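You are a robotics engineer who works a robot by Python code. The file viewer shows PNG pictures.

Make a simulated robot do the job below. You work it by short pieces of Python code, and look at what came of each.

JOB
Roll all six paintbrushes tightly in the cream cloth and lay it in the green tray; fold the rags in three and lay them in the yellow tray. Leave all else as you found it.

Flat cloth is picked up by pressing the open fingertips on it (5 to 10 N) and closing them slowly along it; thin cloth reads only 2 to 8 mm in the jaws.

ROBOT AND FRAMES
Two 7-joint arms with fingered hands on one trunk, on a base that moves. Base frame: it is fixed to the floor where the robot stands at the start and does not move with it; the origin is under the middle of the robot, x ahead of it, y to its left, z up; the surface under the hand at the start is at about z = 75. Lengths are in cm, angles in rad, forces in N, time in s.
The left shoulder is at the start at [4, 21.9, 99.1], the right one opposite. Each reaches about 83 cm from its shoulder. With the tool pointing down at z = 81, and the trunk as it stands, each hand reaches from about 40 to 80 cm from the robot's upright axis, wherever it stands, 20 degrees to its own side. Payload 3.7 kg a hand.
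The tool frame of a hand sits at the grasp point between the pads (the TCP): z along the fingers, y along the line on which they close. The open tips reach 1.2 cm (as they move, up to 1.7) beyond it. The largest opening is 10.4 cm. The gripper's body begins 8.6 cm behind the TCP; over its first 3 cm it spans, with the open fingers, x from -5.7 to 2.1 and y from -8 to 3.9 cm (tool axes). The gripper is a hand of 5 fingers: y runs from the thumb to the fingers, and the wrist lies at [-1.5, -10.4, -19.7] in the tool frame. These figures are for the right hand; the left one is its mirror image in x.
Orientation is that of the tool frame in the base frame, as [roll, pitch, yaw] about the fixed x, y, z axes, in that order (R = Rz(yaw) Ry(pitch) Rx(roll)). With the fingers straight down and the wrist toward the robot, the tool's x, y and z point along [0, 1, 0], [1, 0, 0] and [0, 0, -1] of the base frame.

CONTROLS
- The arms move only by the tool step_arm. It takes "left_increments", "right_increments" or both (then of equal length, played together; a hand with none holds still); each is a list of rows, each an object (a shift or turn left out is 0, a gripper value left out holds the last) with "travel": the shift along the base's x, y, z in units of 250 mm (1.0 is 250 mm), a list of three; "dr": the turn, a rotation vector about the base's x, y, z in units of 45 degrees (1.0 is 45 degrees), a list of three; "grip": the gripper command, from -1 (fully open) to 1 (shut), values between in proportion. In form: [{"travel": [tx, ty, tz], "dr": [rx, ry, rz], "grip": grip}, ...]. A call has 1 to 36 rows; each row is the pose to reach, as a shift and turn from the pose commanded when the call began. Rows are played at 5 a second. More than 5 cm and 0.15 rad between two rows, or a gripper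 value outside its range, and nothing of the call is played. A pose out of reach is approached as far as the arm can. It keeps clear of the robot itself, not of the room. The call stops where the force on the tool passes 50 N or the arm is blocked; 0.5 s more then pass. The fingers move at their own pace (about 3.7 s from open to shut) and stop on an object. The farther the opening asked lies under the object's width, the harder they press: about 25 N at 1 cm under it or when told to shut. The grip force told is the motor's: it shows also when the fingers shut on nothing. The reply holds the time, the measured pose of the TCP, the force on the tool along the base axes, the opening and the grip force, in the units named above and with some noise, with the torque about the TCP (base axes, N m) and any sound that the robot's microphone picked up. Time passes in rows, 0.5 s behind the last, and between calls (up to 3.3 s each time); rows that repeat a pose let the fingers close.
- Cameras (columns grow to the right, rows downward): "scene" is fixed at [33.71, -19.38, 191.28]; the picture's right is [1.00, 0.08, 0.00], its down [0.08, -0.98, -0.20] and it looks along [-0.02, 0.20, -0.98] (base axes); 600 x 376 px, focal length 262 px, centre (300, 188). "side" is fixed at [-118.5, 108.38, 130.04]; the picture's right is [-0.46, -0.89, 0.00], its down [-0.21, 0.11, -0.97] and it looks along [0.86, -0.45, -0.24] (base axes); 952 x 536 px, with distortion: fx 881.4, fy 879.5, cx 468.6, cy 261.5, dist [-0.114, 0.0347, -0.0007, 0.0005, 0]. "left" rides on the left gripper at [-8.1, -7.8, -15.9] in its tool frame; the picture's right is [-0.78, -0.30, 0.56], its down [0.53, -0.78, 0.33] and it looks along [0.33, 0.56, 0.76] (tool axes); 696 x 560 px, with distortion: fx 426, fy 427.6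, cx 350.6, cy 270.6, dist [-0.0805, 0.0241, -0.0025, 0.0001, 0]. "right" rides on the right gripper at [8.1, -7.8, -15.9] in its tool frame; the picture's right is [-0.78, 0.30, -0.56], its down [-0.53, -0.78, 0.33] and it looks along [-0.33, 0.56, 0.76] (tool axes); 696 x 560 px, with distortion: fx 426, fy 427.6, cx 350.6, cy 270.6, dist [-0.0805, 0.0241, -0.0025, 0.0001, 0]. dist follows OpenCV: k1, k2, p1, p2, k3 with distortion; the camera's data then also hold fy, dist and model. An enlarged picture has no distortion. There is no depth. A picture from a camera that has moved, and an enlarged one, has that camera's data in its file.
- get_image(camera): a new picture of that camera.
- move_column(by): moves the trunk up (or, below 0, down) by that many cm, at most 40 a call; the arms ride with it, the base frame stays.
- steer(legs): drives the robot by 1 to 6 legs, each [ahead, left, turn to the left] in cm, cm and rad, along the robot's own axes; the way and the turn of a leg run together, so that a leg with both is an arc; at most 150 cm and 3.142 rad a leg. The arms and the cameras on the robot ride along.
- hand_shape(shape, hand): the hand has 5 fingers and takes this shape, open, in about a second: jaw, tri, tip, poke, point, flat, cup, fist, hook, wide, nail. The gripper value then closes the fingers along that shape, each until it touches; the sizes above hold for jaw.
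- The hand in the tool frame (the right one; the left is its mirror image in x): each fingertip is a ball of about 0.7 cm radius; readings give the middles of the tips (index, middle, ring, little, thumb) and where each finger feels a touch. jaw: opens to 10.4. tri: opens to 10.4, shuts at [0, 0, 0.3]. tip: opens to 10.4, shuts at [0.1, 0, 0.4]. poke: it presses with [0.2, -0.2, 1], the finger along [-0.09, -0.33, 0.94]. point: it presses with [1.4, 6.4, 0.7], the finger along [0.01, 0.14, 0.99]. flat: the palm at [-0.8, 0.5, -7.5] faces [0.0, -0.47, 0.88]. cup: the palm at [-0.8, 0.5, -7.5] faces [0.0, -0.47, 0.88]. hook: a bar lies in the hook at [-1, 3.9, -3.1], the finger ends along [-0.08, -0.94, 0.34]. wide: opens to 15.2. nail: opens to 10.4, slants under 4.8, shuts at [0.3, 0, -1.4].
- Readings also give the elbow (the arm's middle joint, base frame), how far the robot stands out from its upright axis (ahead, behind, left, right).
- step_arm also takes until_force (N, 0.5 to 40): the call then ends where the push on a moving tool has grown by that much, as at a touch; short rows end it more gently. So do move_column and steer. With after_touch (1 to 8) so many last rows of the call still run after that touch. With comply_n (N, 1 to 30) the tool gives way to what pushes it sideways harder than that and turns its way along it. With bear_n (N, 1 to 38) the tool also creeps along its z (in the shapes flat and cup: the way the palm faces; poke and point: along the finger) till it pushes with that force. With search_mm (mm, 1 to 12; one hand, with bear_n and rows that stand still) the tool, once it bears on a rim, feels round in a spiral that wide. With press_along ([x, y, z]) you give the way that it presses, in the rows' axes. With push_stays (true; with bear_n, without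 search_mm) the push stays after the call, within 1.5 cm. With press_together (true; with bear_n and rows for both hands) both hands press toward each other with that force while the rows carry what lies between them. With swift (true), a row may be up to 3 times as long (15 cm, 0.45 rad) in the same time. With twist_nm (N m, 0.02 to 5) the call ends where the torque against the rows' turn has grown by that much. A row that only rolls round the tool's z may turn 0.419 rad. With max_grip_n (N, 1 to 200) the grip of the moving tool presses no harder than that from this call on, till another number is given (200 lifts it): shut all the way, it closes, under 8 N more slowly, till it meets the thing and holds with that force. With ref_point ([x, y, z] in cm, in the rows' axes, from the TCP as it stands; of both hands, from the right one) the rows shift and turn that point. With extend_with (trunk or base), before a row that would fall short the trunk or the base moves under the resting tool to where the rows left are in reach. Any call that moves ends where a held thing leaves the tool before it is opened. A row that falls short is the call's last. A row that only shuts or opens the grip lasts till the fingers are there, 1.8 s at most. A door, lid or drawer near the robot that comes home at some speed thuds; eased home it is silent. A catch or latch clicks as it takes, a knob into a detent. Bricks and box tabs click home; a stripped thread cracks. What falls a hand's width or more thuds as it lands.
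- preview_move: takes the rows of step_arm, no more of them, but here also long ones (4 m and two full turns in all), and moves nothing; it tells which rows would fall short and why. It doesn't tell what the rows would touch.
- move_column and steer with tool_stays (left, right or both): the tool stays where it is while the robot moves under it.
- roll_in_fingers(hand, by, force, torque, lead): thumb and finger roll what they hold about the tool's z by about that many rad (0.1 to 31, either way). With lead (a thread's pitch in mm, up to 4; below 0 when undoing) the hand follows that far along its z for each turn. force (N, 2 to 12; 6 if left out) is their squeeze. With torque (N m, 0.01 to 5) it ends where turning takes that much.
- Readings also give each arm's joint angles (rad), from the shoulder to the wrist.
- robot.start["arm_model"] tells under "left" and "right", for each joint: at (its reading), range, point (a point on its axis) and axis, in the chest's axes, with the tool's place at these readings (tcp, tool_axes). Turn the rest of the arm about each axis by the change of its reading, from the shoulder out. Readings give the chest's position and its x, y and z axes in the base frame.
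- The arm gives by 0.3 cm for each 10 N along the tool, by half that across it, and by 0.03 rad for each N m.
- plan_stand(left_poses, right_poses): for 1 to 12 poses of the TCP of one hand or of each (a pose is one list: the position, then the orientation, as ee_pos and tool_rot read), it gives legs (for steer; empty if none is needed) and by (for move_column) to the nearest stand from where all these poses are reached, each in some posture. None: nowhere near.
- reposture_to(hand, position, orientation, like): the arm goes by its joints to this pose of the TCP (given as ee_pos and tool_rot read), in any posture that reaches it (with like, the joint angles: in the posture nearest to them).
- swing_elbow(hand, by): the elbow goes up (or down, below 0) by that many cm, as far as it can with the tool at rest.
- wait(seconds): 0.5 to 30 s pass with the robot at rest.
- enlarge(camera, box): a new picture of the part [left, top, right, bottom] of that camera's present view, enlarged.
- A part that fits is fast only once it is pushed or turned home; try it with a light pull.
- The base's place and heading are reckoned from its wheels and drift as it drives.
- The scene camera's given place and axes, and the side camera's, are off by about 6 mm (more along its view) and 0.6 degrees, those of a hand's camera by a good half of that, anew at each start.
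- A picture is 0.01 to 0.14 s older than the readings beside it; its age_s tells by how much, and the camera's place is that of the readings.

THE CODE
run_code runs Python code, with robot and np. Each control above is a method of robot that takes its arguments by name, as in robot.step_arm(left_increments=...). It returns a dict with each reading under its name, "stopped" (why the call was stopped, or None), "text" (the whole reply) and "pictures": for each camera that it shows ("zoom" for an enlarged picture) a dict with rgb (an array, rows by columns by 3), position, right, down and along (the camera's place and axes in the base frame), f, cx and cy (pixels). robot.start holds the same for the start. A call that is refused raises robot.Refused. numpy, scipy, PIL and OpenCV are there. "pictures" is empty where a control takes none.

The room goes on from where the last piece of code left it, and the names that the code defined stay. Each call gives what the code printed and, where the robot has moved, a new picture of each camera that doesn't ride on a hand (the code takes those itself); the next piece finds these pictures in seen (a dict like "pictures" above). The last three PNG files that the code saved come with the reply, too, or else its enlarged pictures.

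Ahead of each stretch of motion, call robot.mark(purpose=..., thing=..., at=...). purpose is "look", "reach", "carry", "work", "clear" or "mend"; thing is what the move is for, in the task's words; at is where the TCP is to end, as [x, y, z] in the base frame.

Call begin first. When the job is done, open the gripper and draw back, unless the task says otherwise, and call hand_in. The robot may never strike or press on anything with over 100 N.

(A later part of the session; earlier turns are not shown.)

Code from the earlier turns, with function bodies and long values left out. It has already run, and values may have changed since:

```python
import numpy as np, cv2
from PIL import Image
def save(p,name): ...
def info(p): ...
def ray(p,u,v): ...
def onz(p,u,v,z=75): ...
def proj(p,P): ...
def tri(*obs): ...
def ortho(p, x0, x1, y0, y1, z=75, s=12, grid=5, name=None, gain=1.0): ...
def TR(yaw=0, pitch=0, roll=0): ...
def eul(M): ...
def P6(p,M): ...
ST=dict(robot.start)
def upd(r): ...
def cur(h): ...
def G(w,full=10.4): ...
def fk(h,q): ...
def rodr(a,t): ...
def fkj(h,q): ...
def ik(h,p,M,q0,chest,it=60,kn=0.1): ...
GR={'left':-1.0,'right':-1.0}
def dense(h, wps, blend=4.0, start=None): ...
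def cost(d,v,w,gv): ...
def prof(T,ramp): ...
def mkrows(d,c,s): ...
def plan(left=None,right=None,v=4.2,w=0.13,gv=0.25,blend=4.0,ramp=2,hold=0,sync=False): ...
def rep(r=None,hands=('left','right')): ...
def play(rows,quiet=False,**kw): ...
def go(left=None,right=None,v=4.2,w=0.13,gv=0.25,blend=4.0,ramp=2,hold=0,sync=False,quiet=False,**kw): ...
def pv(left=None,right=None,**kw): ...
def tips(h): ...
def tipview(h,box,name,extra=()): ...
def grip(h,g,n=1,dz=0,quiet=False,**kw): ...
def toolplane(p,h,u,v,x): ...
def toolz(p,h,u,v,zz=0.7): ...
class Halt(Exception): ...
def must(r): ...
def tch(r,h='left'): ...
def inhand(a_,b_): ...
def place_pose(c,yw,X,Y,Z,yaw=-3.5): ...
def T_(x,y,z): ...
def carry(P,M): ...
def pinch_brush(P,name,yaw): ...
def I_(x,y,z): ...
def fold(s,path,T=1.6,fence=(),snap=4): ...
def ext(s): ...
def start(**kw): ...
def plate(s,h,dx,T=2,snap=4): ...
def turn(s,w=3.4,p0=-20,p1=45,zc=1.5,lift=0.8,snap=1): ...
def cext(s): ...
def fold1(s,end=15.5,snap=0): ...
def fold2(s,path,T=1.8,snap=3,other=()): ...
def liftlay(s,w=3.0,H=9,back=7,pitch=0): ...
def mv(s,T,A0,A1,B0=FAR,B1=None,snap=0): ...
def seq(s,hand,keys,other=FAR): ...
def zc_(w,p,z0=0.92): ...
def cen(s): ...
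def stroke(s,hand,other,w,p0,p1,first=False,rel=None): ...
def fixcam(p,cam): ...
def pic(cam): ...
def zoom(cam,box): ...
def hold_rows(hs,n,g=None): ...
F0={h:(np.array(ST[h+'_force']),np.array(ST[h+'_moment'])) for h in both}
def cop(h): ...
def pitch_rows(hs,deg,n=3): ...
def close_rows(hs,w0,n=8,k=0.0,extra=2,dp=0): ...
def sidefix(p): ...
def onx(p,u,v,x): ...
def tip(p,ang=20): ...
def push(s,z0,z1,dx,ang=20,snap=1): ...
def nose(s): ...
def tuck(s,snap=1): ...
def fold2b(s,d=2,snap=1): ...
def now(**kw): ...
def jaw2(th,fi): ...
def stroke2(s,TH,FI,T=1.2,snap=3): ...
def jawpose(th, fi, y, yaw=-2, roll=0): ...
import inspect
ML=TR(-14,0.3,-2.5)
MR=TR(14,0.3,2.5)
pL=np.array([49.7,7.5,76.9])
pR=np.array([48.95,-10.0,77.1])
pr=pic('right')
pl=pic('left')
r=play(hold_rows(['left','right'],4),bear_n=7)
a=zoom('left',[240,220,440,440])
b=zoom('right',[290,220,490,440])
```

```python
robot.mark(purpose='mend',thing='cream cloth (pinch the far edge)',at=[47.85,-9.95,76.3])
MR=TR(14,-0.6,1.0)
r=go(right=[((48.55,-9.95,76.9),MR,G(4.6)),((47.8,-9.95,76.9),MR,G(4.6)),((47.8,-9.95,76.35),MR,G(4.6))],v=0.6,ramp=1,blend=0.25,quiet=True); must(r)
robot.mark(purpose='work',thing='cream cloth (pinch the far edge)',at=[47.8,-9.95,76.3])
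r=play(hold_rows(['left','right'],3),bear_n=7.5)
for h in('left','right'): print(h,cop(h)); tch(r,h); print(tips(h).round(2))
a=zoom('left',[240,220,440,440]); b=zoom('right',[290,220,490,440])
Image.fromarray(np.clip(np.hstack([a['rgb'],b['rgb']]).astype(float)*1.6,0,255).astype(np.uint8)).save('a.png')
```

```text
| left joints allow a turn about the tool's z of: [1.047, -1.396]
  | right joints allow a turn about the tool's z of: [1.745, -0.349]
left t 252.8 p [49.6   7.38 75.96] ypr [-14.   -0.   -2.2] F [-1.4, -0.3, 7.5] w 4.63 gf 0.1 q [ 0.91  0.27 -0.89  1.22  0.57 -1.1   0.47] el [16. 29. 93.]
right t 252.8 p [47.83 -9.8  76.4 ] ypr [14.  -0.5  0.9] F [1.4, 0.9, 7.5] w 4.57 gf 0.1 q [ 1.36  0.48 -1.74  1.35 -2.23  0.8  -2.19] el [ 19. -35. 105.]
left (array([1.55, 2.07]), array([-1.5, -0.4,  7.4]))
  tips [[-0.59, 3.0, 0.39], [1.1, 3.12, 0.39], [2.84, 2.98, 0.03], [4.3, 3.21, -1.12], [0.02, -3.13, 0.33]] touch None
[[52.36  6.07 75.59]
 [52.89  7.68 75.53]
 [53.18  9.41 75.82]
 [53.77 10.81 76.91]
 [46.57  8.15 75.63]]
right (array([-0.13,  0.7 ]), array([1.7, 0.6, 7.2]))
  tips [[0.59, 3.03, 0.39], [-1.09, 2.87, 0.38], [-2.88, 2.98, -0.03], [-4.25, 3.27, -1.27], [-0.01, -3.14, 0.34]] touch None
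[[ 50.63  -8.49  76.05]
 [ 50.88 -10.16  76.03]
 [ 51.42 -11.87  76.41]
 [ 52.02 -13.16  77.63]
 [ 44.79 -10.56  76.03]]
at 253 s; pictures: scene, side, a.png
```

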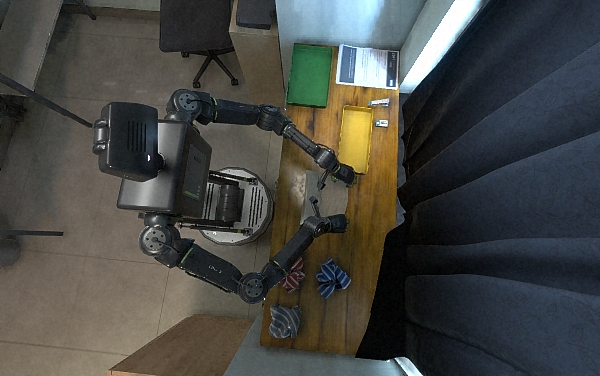

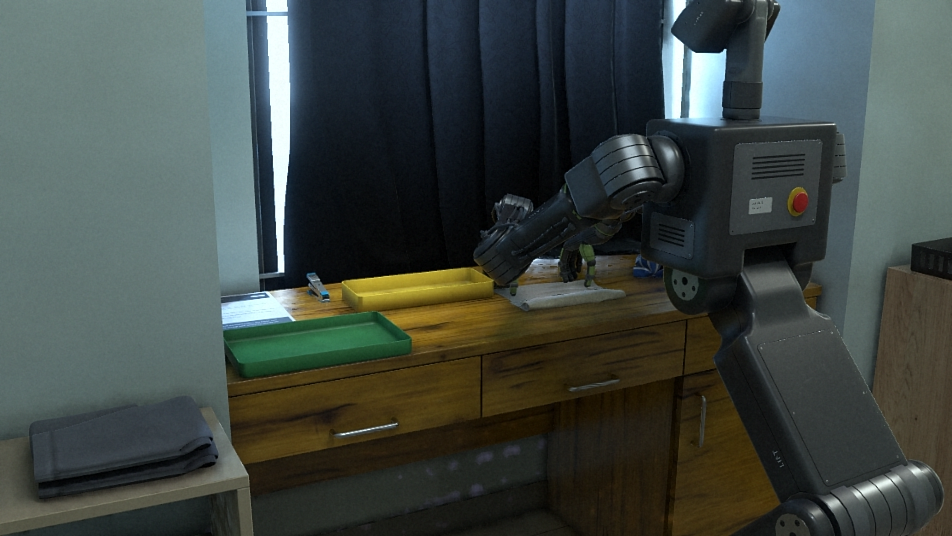

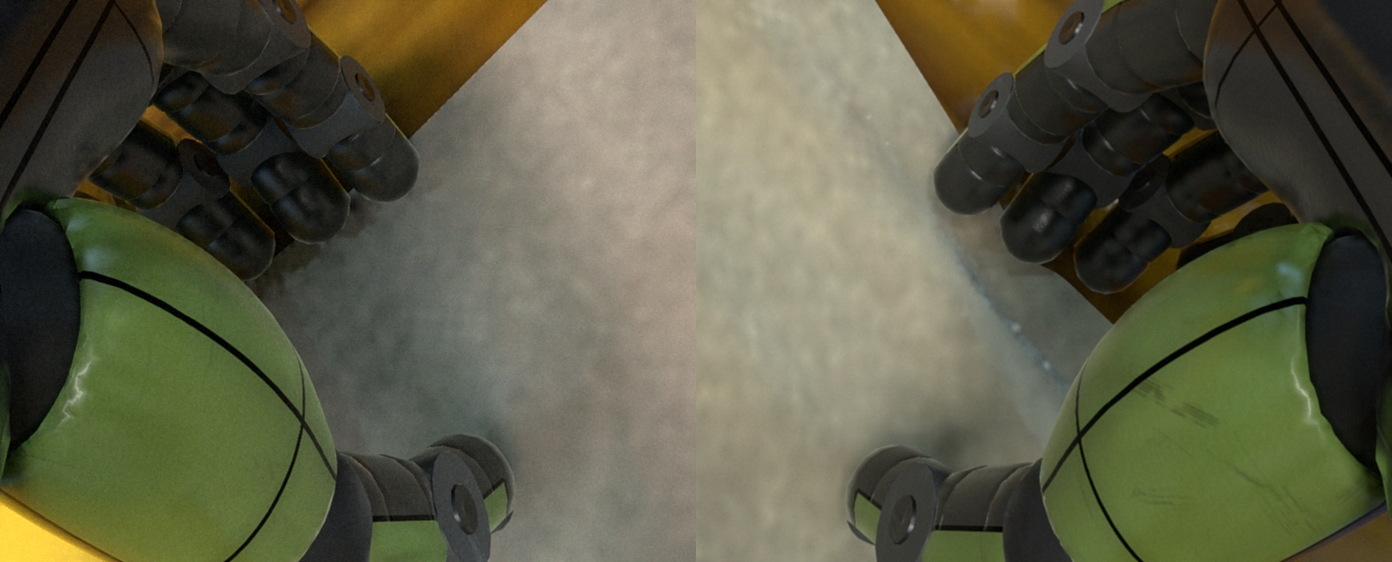

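```python
def pleat_rows(spec,w0=4.6,n=12,extra=2):
    # spec: hand -> (total shift xyz, dp deg)
    out={}
    for h,(sh,dp) in spec.items():
        p,M=cur(h); rs=[]
        for i in list(range(1,n+1))+[n]*extra:
            w=w0*(1-i/n); rs.append({'travel':(np.array(sh,float)*i/n/25).tolist(),'dr':(M[:,0]*np.radians(dp)*min(1,i/2)/(np.pi/4)).tolist(),'grip':G(w)})
        out[h+'_increments']=rs
    return out
r=play(pleat_rows({'left':((-1.5,-0.3,0),-0.7),'right':((-1.5,0.3,0),0.0)}),bear_n=7.5,max_grip_n=8); must(r)
r=play(hold_rows(['left','right'],3,1.0),bear_n=3,max_grip_n=15)
for h in('left','right'): tch(r,h)
a=zoom('left',[200,160,520,480]); b=zoom('right',[200,160,520,480])
Image.fromarray(np.clip(np.hstack([a['rgb'],b['rgb']]).astype(float)*1.5,0,255).astype(np.uint8)).save('a.png')
save(zoom('side',[480,250,640,335]),'b.png')
```

```text
| left joints allow a turn about the tool's z of: [1.222, -1.571]
  | right joints allow a turn about the tool's z of: [1.745, -0.349]
left t 256.1 p [48.18  7.   75.79] ypr [-14.2  -0.6  -2.3] F [2.0, -1.0, 7.5] w 1.13 gf 8.3 q [ 0.87  0.3  -0.9   1.3   0.54 -1.12  0.51] el [15. 30. 92.]
right t 256.1 p [46.34 -9.46 76.26] ypr [14.1 -0.6  1.3] F [1.8, 1.0, 8.6] w 1.6 gf 7.5 q [ 1.36  0.51 -1.74  1.43 -2.28  0.82 -2.13] el [ 19. -36. 105.]
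  | left joints allow a turn about the tool's z of: [1.222, -1.571]
  | right joints allow a turn about the tool's z of: [1.745, -0.349]
left t 257.3 p [48.08  7.   75.91] ypr [-14.2  -0.6  -2.6] F [-0.5, -0.9, 4.8] w 0.58 gf 15.6 q [ 0.87  0.3  -0.89  1.31  0.54 -1.12  0.51] el [15. 30. 92.]
right t 257.3 p [46.2  -9.5  76.29] ypr [14.1 -0.2  1.3] F [0.3, 1.6, 4.6] w 0.86 gf 15.4 q [ 1.36  0.51 -1.74  1.43 -2.27  0.83 -2.13] el [ 19. -36. 105.]
  tips [[-0.6, 1.02, 0.41], [1.09, 0.76, 0.18], [2.82, 0.62, 0.01], [4.36, 0.77, -1.28], [-0.08, -0.34, 0.01]] touch None
  tips [[0.61, 0.99, 0.26], [-1.16, 0.8, 0.16], [-2.79, 0.75, 0.07], [-4.33, 0.92, -1.13], [0.12, -0.3, -0.03]] touch None
at 257 s; pictures: scene, side, a.png, b.png
```

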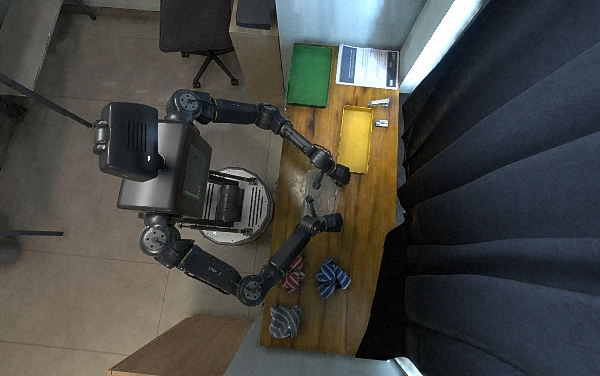

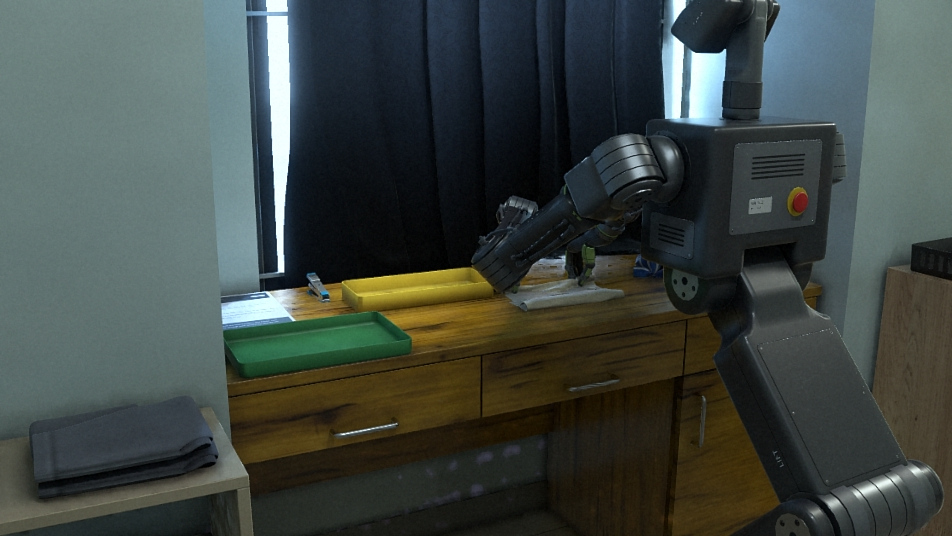

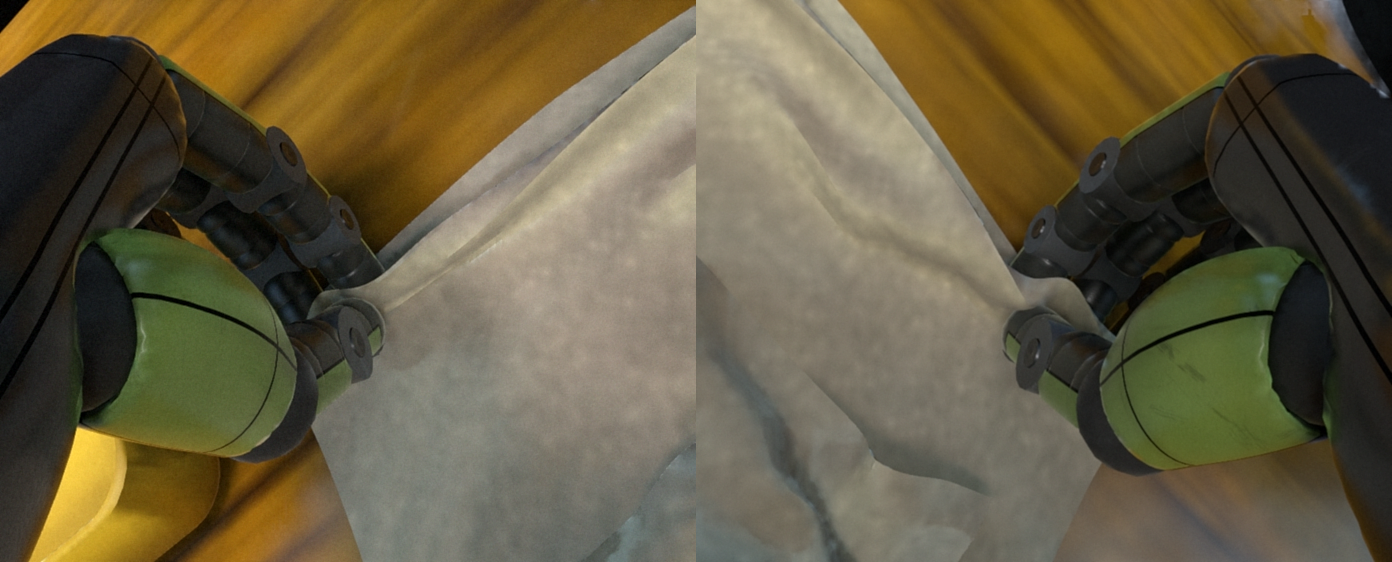

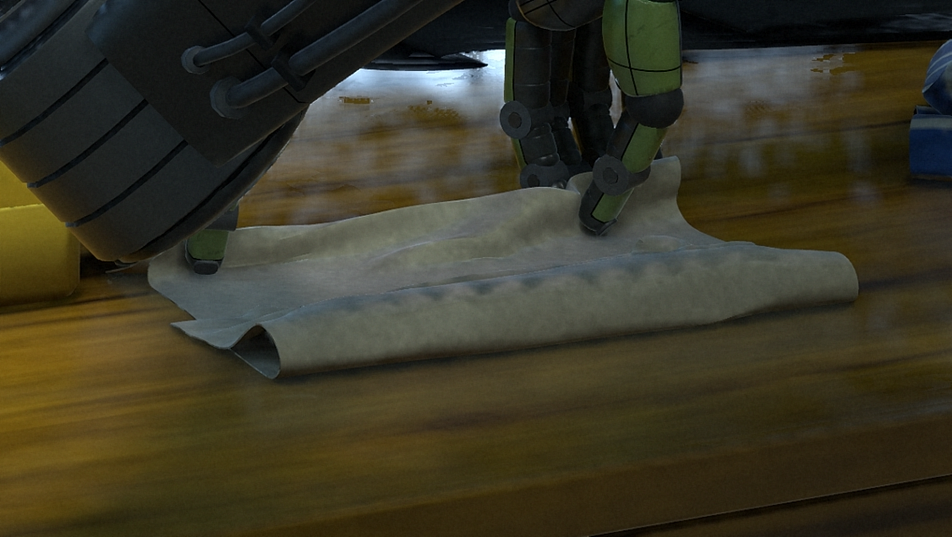

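```python
print(cur('left')[0],cur('right')[0],GR)
robot.mark(purpose='work',thing='cream cloth (wrap it round the paintbrushes)',at=[37.0,7.0,85.0])
ML=TR(-14.2,-0.5,-2.6); MR=TR(14.1,-0.4,1.5)
def arc(cx,cz,R0,R1,y,M,ths):
    return [((cx+(R0+(R1-R0)*t/95)*np.cos(np.radians(t)),y,cz+(R0+(R1-R0)*t/95)*np.sin(np.radians(t))),M,1.0) for t in ths]
ths=[15,30,45,60,78,95]
L=arc(38.1,75.6,9.8,9.5,7.0,ML,ths); Rr=arc(37.9,75.9,8.2,8.0,-9.5,MR,ths)
r=go(left=L,right=Rr,v=1.5,sync=True,blend=1.5,hold=1); must(r)
save(zoom('side',[480,225,660,335]),'b.png')
pr=pic('right'); pl=pic('left')
Image.fromarray(np.clip(np.hstack([pl['rgb'],pr['rgb']]).astype(float)*1.3,0,255).astype(np.uint8)).save('a.png')
```

```text
[48.08  7.   75.91] [46.2  -9.5  76.29] {'left': 1.0, 'right': 1.0}
  | left joints allow a turn about the tool's z of: [3.491, -2.269]
  | right joints allow a turn about the tool's z of: [5.411, -0.524]
left t 260.4 p [37.18  7.16 84.76] ypr [-14.2  -0.3  -2.4] F [0.0, -0.6, 0.1] w 0.52 gf 14.8 q [ 0.82  0.46 -0.85  1.92  0.56 -1.53  0.74] el [13. 35. 92.]
right t 260.4 p [37.16 -9.63 83.57] ypr [14.   0.1  1.3] F [0.1, 0.7, 0.6] w 0.61 gf 14.5 q [ 1.47  0.69 -1.7   1.92 -2.31  1.09 -1.94] el [ 16. -41. 108.]
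at 260 s; pictures: scene, side, b.png, a.png
```

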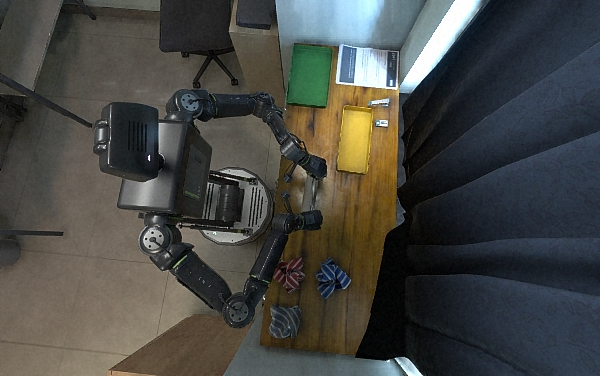

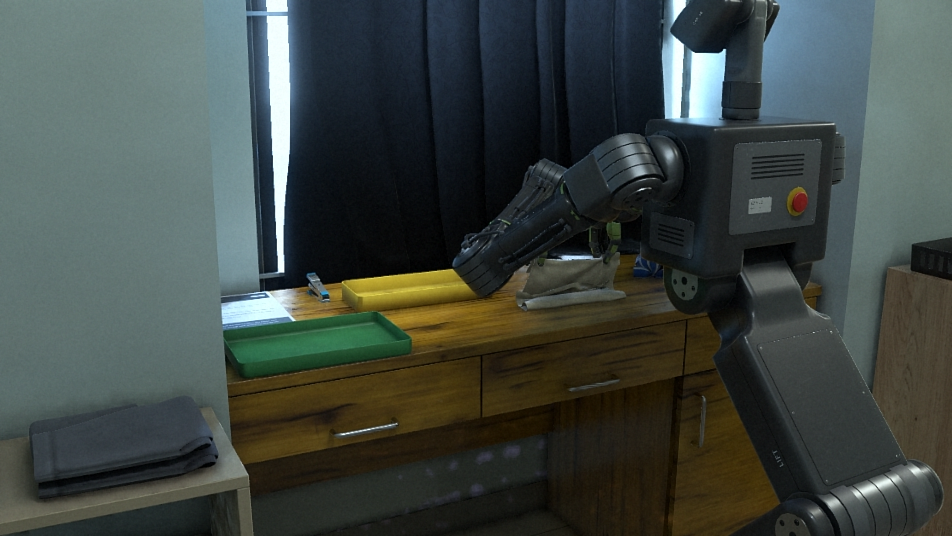

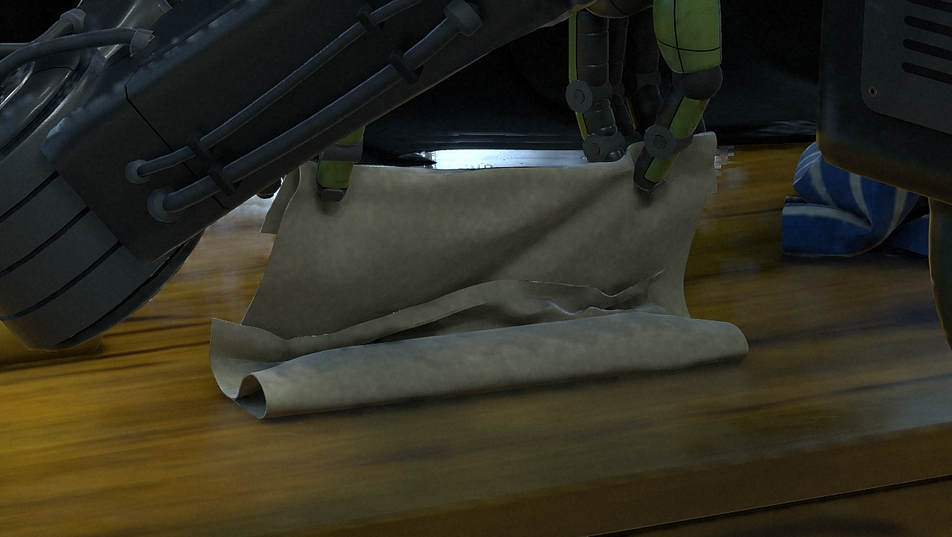

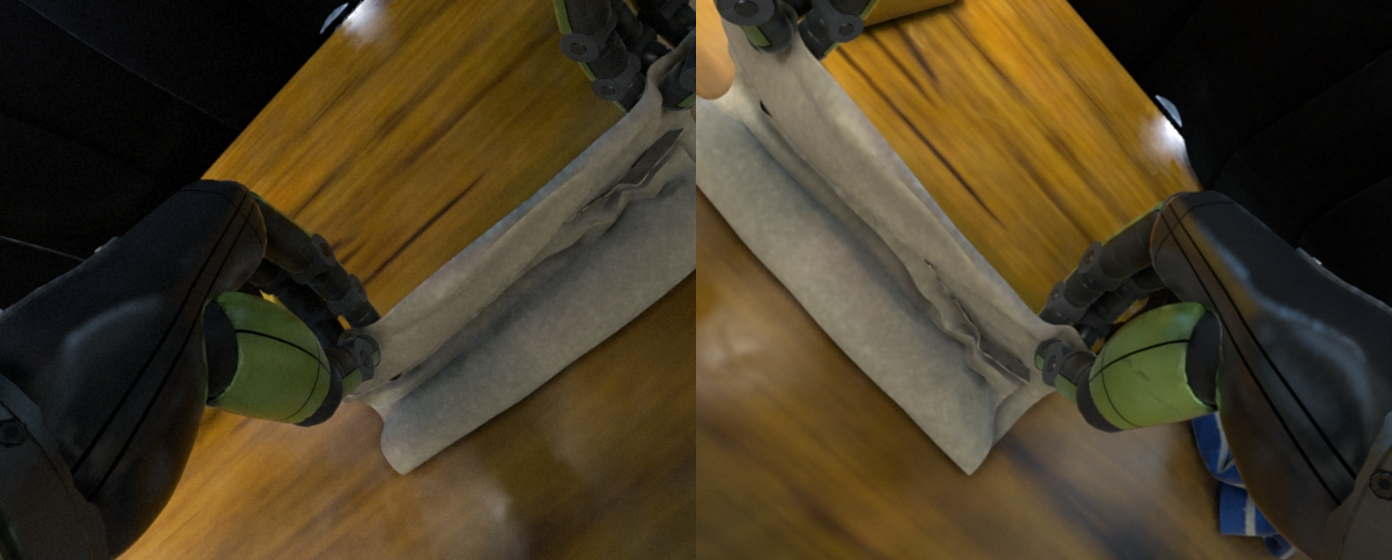

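```python
s=zoom('side',[510,280,570,318]); save(s,'a.png')
a=zoom('left',[480,40,696,300]); b=zoom('right',[180,220,400,490])
ha=np.asarray(a['rgb']); hb=np.asarray(b['rgb']); H=min(ha.shape[0],hb.shape[0])
Image.fromarray(np.clip(np.hstack([ha[:H],hb[:H]]).astype(float)*1.5,0,255).astype(np.uint8)).save('b.png')
p=zoom('scene',[285,165,345,235]); ortho(p,26,46,-18,18,z=76.5,s=24,grid=2,name='c.png',gain=1.5)
```

```text
at 260 s; pictures: a.png, b.png, c.png
```

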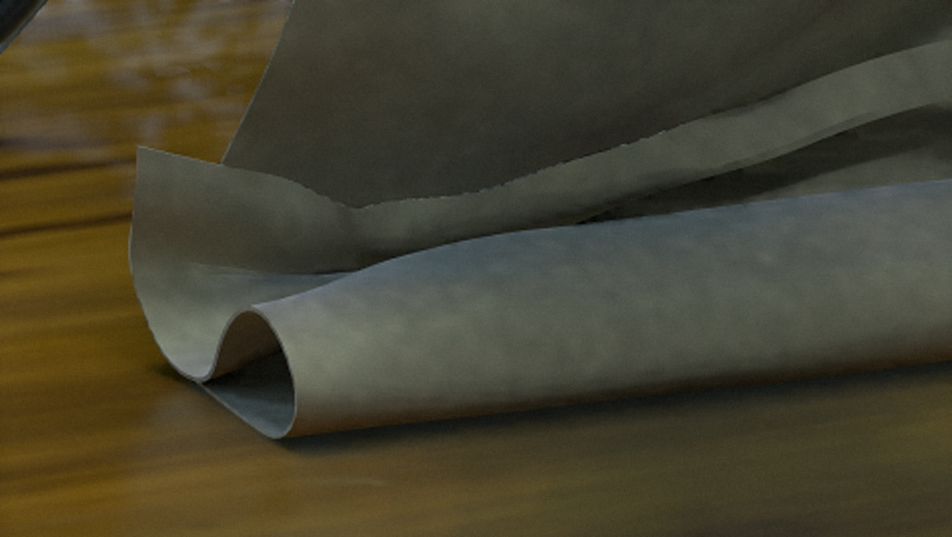

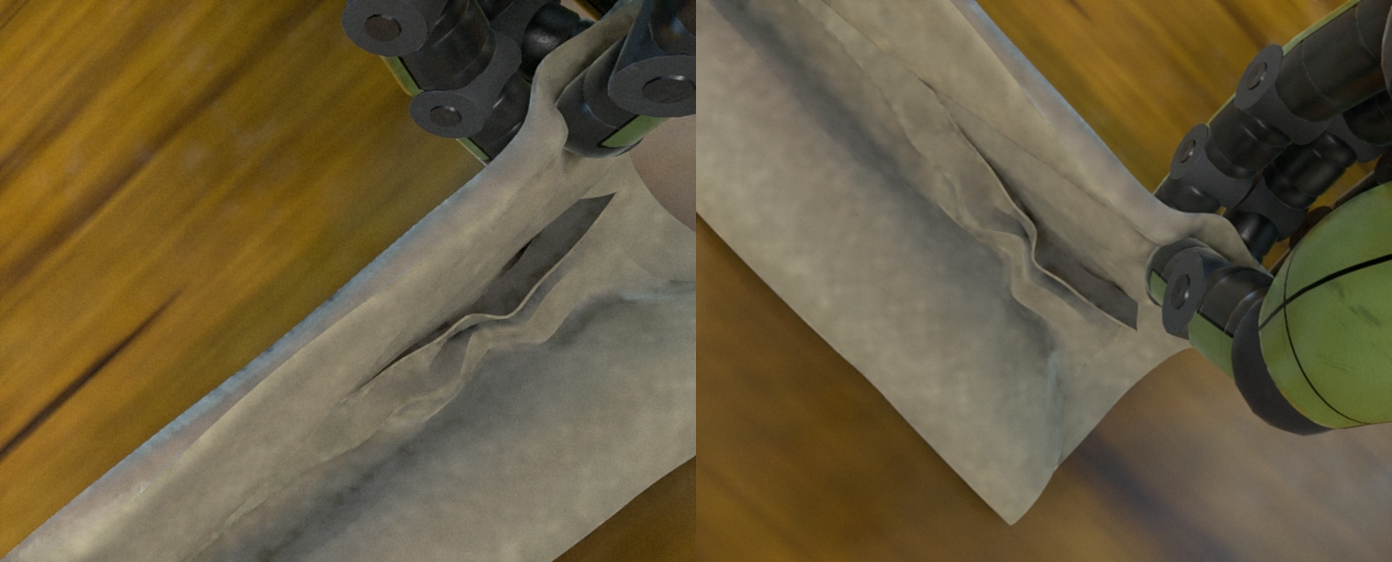

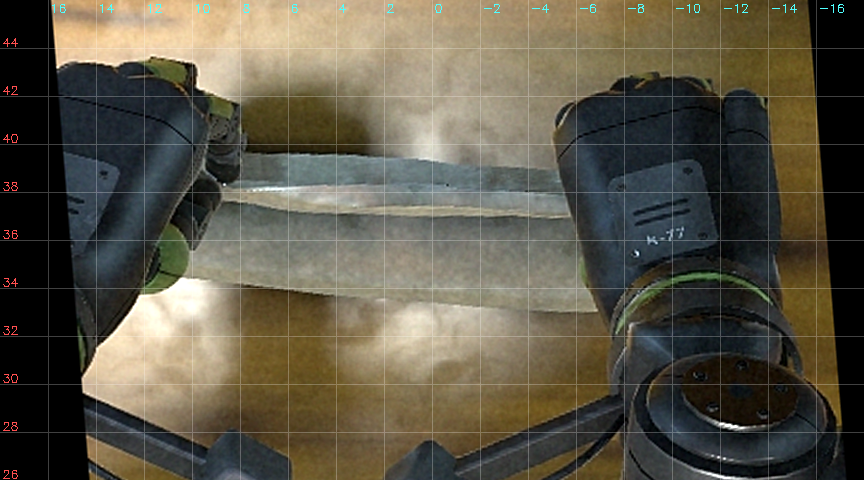

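```python
robot.mark(purpose='work',thing='cream cloth (wrap it round the paintbrushes)',at=[29.6,7.1,78.2])
L=[((34.6,7.1,84.3),ML,1),((32.3,7.1,82.7),ML,1),((30.5,7.1,80.4),ML,1),((29.5,7.1,78.2),ML,1)]
Rr=[((35.0,-9.6,83.1),MR,1),((33.0,-9.6,81.9),MR,1),((31.2,-9.6,80.3),MR,1),((30.0,-9.6,78.5),MR,1)]
pv(left=L,right=Rr,v=1.2,sync=True,blend=1.2)
r=go(left=L,right=Rr,v=1.2,sync=True,blend=1.2,hold=2); must(r)
def look3():
    save(zoom('side',[500,255,650,335]),'a.png')
    pr=pic('right'); pl=pic('left')
    Image.fromarray(np.clip(np.hstack([pl['rgb'],pr['rgb']]).astype(float)*1.3,0,255).astype(np.uint8)).save('b.png')
    p=zoom('scene',[275,165,345,235]); ortho(p,24,46,-18,18,z=76.5,s=24,grid=2,name='c.png',gain=1.5)
look3()
```

```text
11 rows: every row is in reach
left fingertips at the last pose, as now bent (base frame): [[30.4, 6.2, 77.8], [30.4, 8.0, 77.9], [30.6, 9.7, 78.1], [31.3, 11.1, 79.2], [29.2, 7.1, 78.1]]
right fingertips at the last pose, as now bent (base frame): [[30.9, -8.8, 78.2], [31.0, -10.5, 78.3], [31.2, -12.2, 78.4], [31.8, -13.6, 79.6], [29.8, -9.6, 78.5]]
  | left joints allow a turn about the tool's z of: [4.014, -0.698]
  | right joints allow a turn about the tool's z of: [5.411, -0.873]
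left t 263.1 p [29.49  7.13 78.23] ypr [-14.2  -0.2  -2.6] F [0.1, -0.1, 0.4] w 0.52 gf 15.1 q [ 0.59  0.55 -0.93  2.12  0.38 -1.48  0.86] el [ 7. 37. 89.]
right t 263.1 p [30.03 -9.55 78.56] ypr [14.1 -0.9  1.6] F [0.3, 0.3, 0.2] w 0.61 gf 14.7 q [ 1.32  0.75 -1.77  2.14 -2.59  1.16 -1.73] el [ 14. -42. 105.]
at 263 s; pictures: scene, side, a.png, b.png, c.png
```

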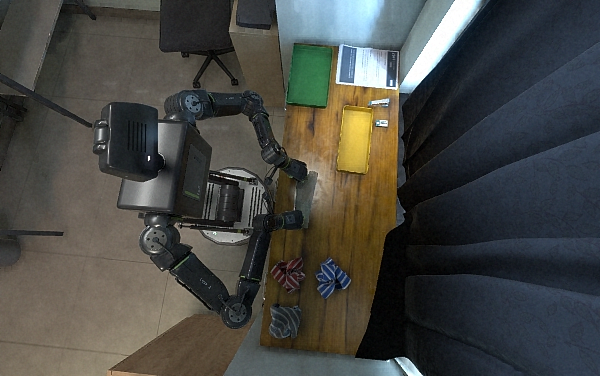

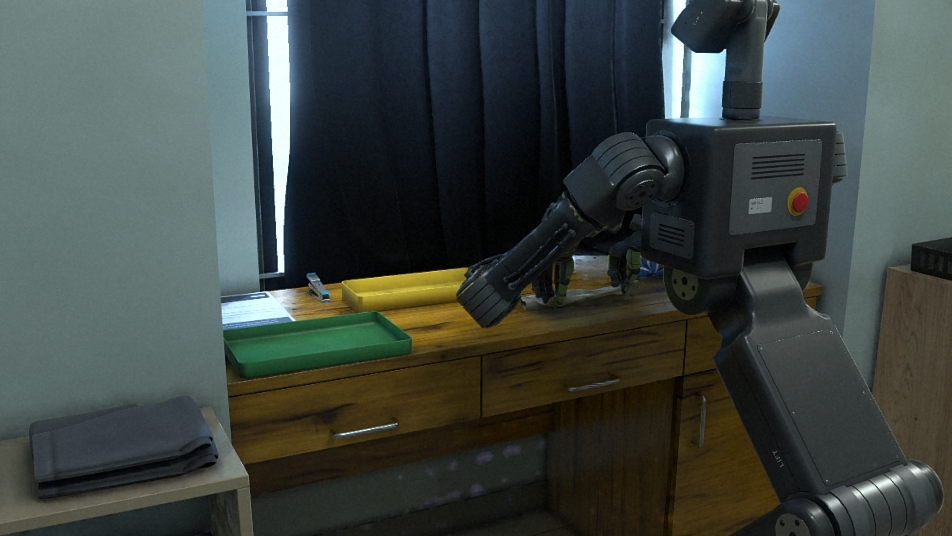

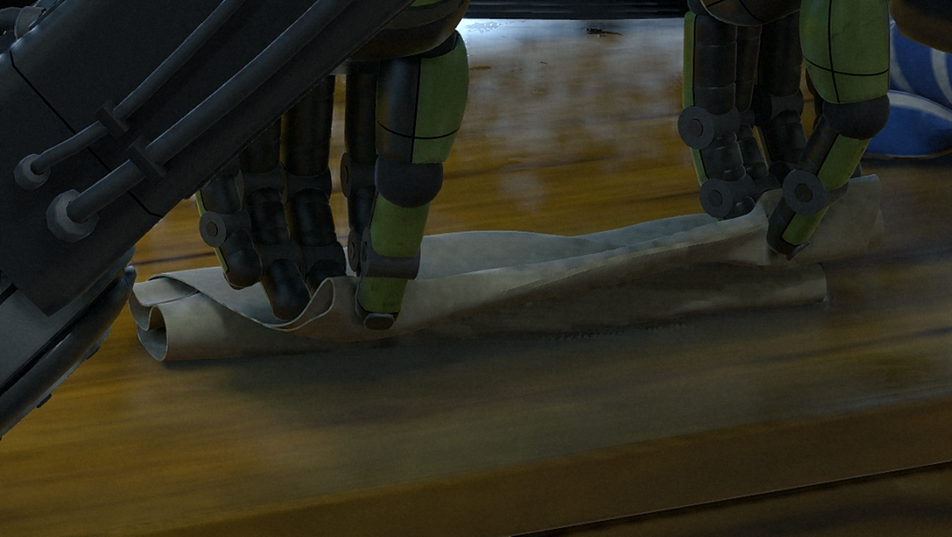

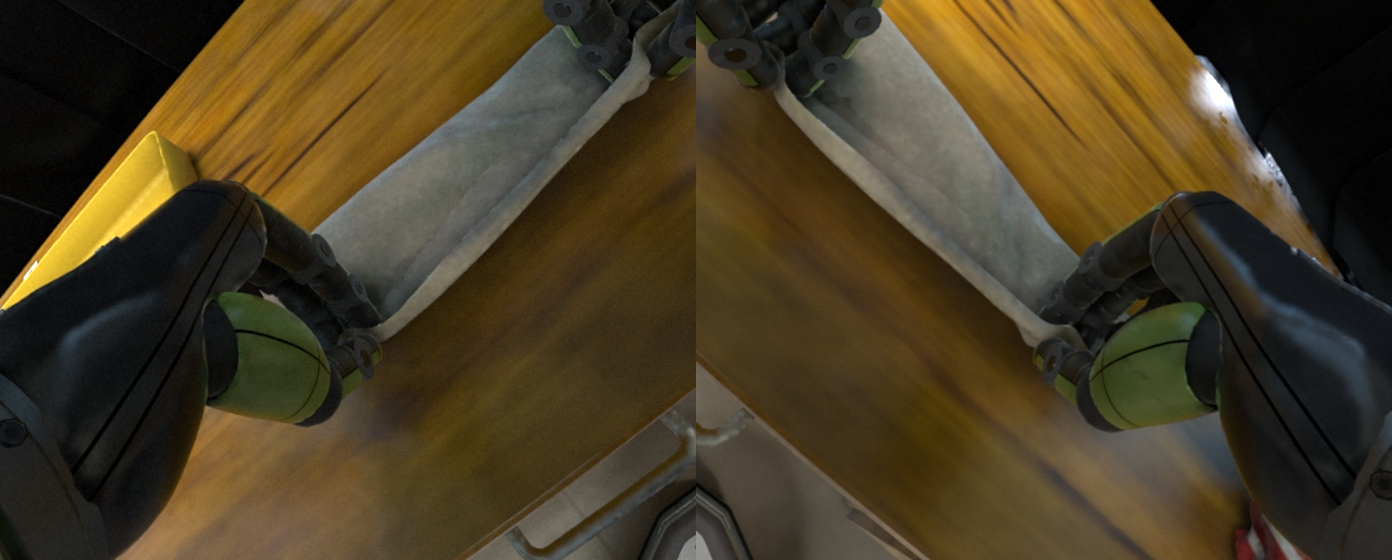

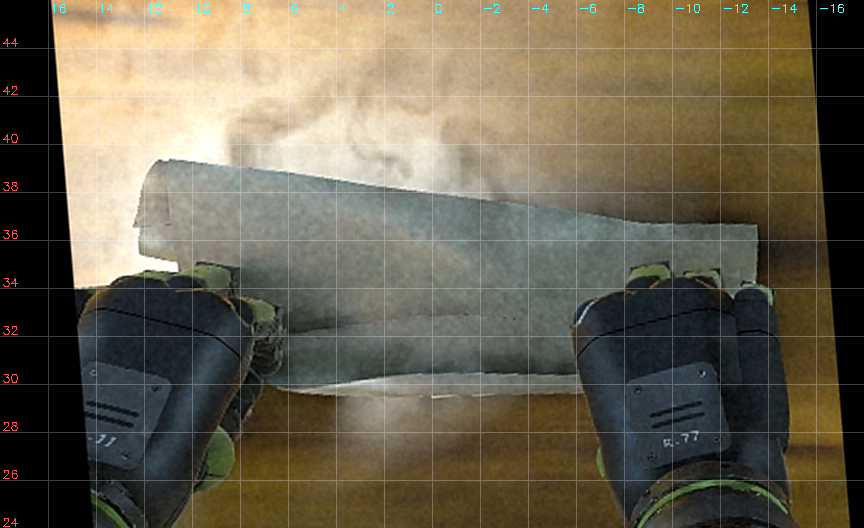

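```python
s=zoom('side',[512,285,562,315]); 
Image.fromarray(np.clip(np.asarray(s['rgb']).astype(float)*1.8,0,255).astype(np.uint8)).save('a.png')
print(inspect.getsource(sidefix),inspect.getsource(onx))
s2=zoom('side',[590,265,650,305]); Image.fromarray(np.clip(np.asarray(s2['rgb']).astype(float)*1.8,0,255).astype(np.uint8)).save('b.png')
pr=pic('right'); pl=pic('left')
a=ortho(pr,24,44,-16,14,z=77.6,s=24,grid=2,gain=1.5); b=ortho(pl,24,44,-16,14,z=77.3,s=24,grid=2,gain=1.5)
Image.fromarray(np.vstack([b,a])).save('c.png')
```

```text
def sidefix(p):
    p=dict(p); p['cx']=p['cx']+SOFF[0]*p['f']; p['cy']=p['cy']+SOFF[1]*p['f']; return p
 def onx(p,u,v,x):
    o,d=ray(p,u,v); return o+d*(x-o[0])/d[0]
at 263 s; pictures: a.png, b.png, c.png
```

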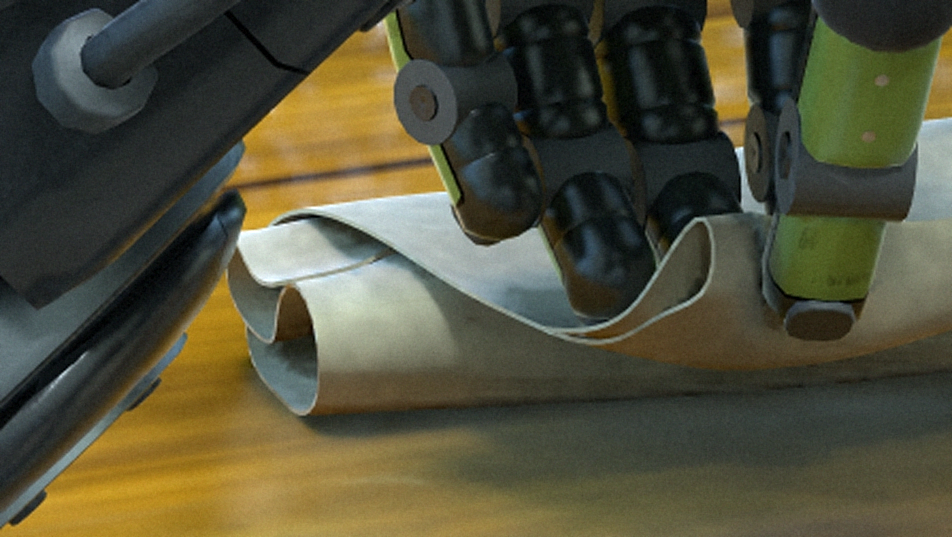

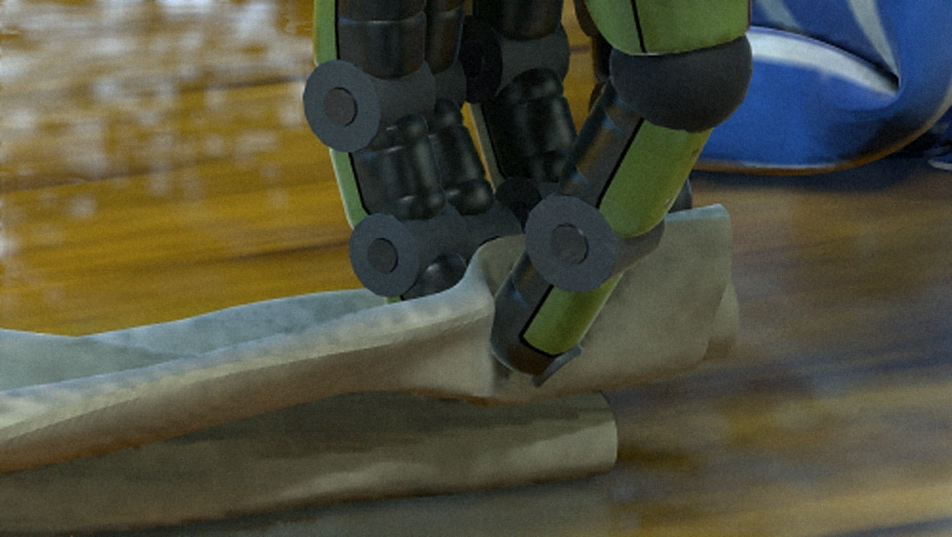

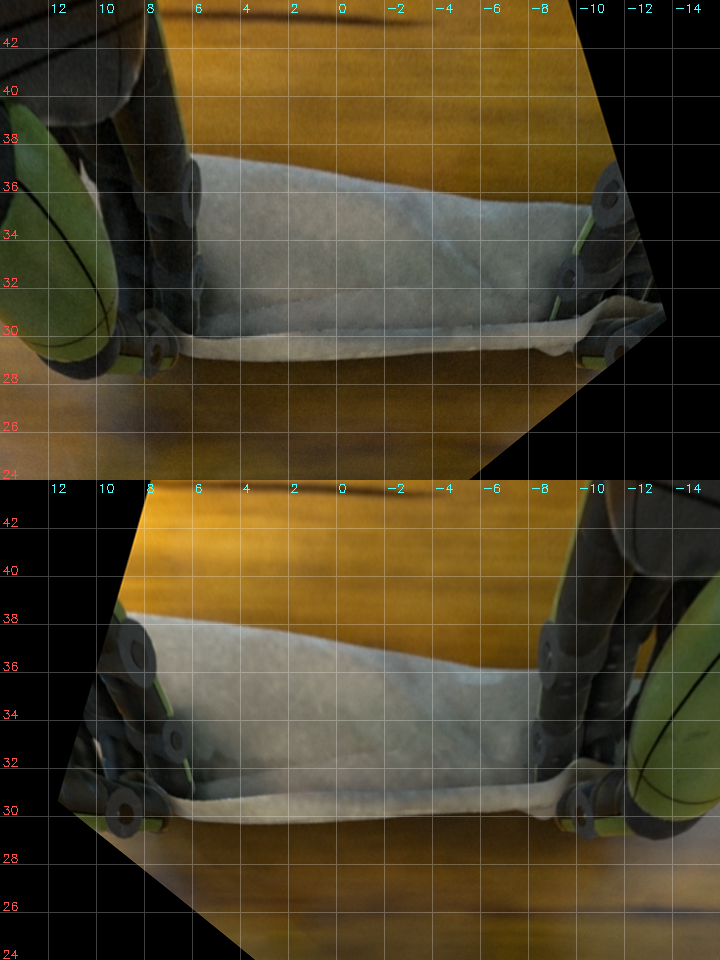

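```python
sf=sidefix(s); sf2=sidefix(s2)
print(onz(sf,305,414,75.0),onz(sf2,612,470,75.0))
robot.mark(purpose='work',thing='cream cloth (draw it tight round the paintbrushes)',at=[28.3,7.1,77.2])
r=go(left=[((28.3,7.1,77.2),ML,1)],right=[((29.7,-9.6,77.5),MR,1)],v=0.5,ramp=1,sync=True,hold=1); must(r)
look3()
```

```text
[36.18 12.4  75.  ] [ 31.67 -12.28  75.  ]
  | left joints allow a turn about the tool's z of: [4.014, -0.873]
  | right joints allow a turn about the tool's z of: [5.411, -0.873]
left t 264.8 p [28.34  7.04 77.18] ypr [-14.1  -0.7  -2.4] F [0.4, -0.1, 0.4] w 0.52 gf 14.9 q [ 0.55  0.56 -0.95  2.15  0.33 -1.47  0.88] el [ 6. 37. 88.]
right t 264.8 p [29.67 -9.61 77.48] ypr [14.1 -0.2  1.2] F [0.1, 0.6, 0.5] w 0.61 gf 14.5 q [ 1.3   0.74 -1.78  2.13 -2.61  1.16 -1.72] el [ 14. -42. 104.]
at 265 s; pictures: scene, side, a.png, b.png, c.png
```

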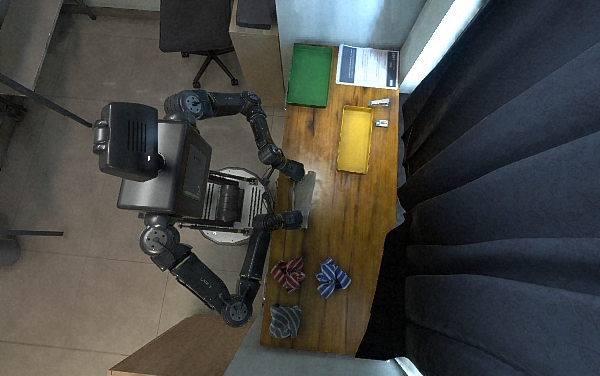

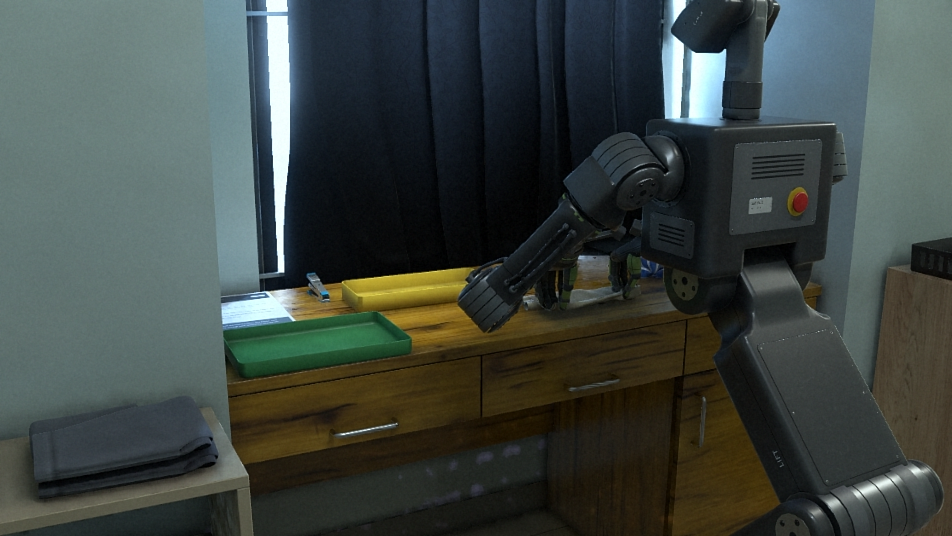

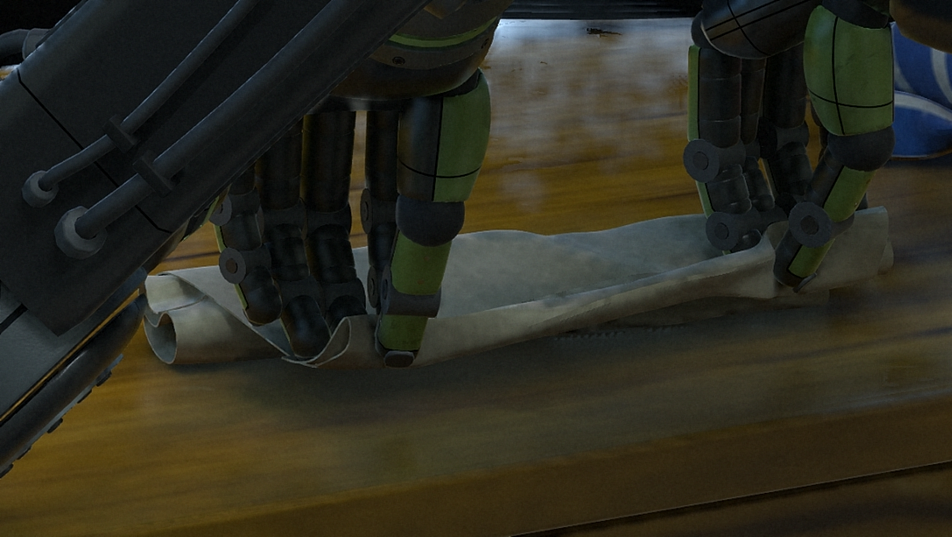

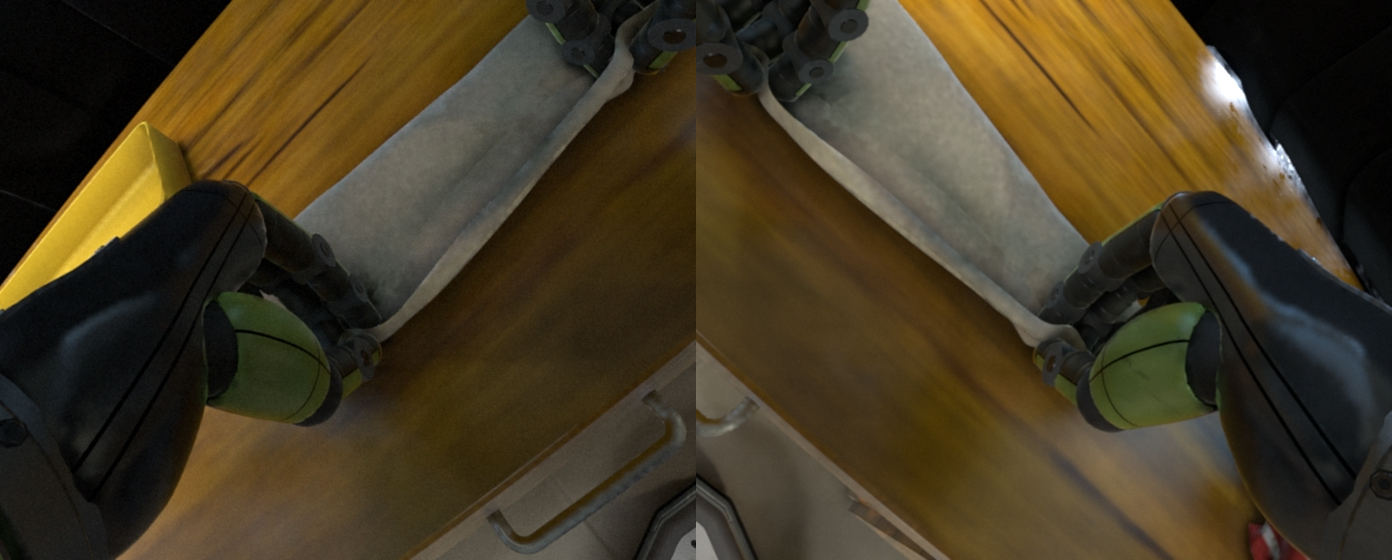

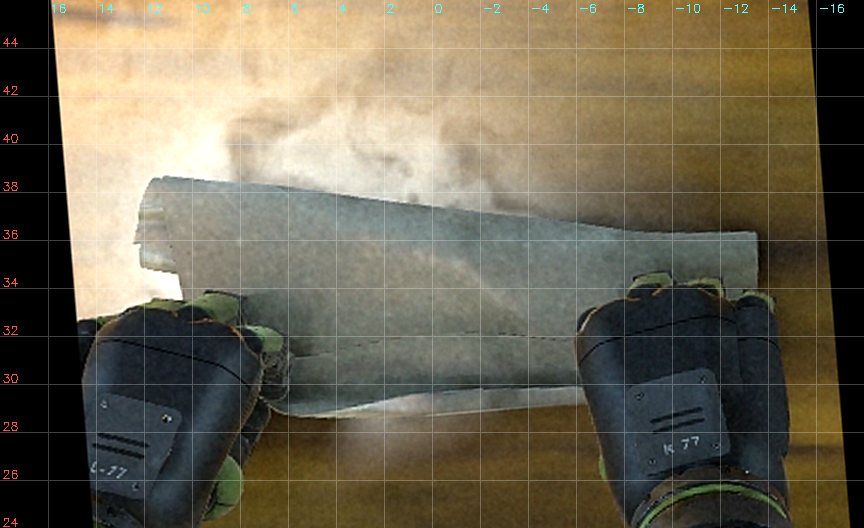

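```python
robot.mark(purpose='clear',thing='cream cloth',at=[30.5,8.0,84.5])
r=go(left=[((27.4,7.3,77.2),ML,G(2.2))],right=[((28.8,-9.8,77.5),MR,G(2.2))],v=0.4,gv=0.12,ramp=1,sync=True,hold=1,quiet=True); must(r)
r=go(left=[((26.6,7.5,79.5),ML,G(3)),((30.5,8.0,85),ML,G(6))],right=[((28.2,-10.0,79.8),MR,G(3)),((33,-17,86),TR(14,0,0),G(4.6))],v=2.2,blend=2,sync=True,hold=1); must(r)
look3()
```

```text
| left joints allow a turn about the tool's z of: [4.014, -0.524]
  | right joints allow a turn about the tool's z of: [5.411, -0.524]
left t 268.4 p [30.53  7.97 84.99] ypr [-14.2  -0.5  -2.6] F [0.1, 0.0, 0.1] w 5.99 gf 0.1 q [ 0.72  0.54 -0.85  2.18  0.53 -1.64  0.84] el [10. 37. 91.]
right t 268.4 p [ 33.01 -17.02  86.03] ypr [14.1 -0.1 -0.2] F [0.0, 0.3, 0.1] w 4.54 gf 0.0 q [ 1.53  0.97 -1.72  2.14 -2.27  1.09 -2.02] el [ 10. -47. 110.]
at 268 s; pictures: scene, side, a.png, b.png, c.png
```

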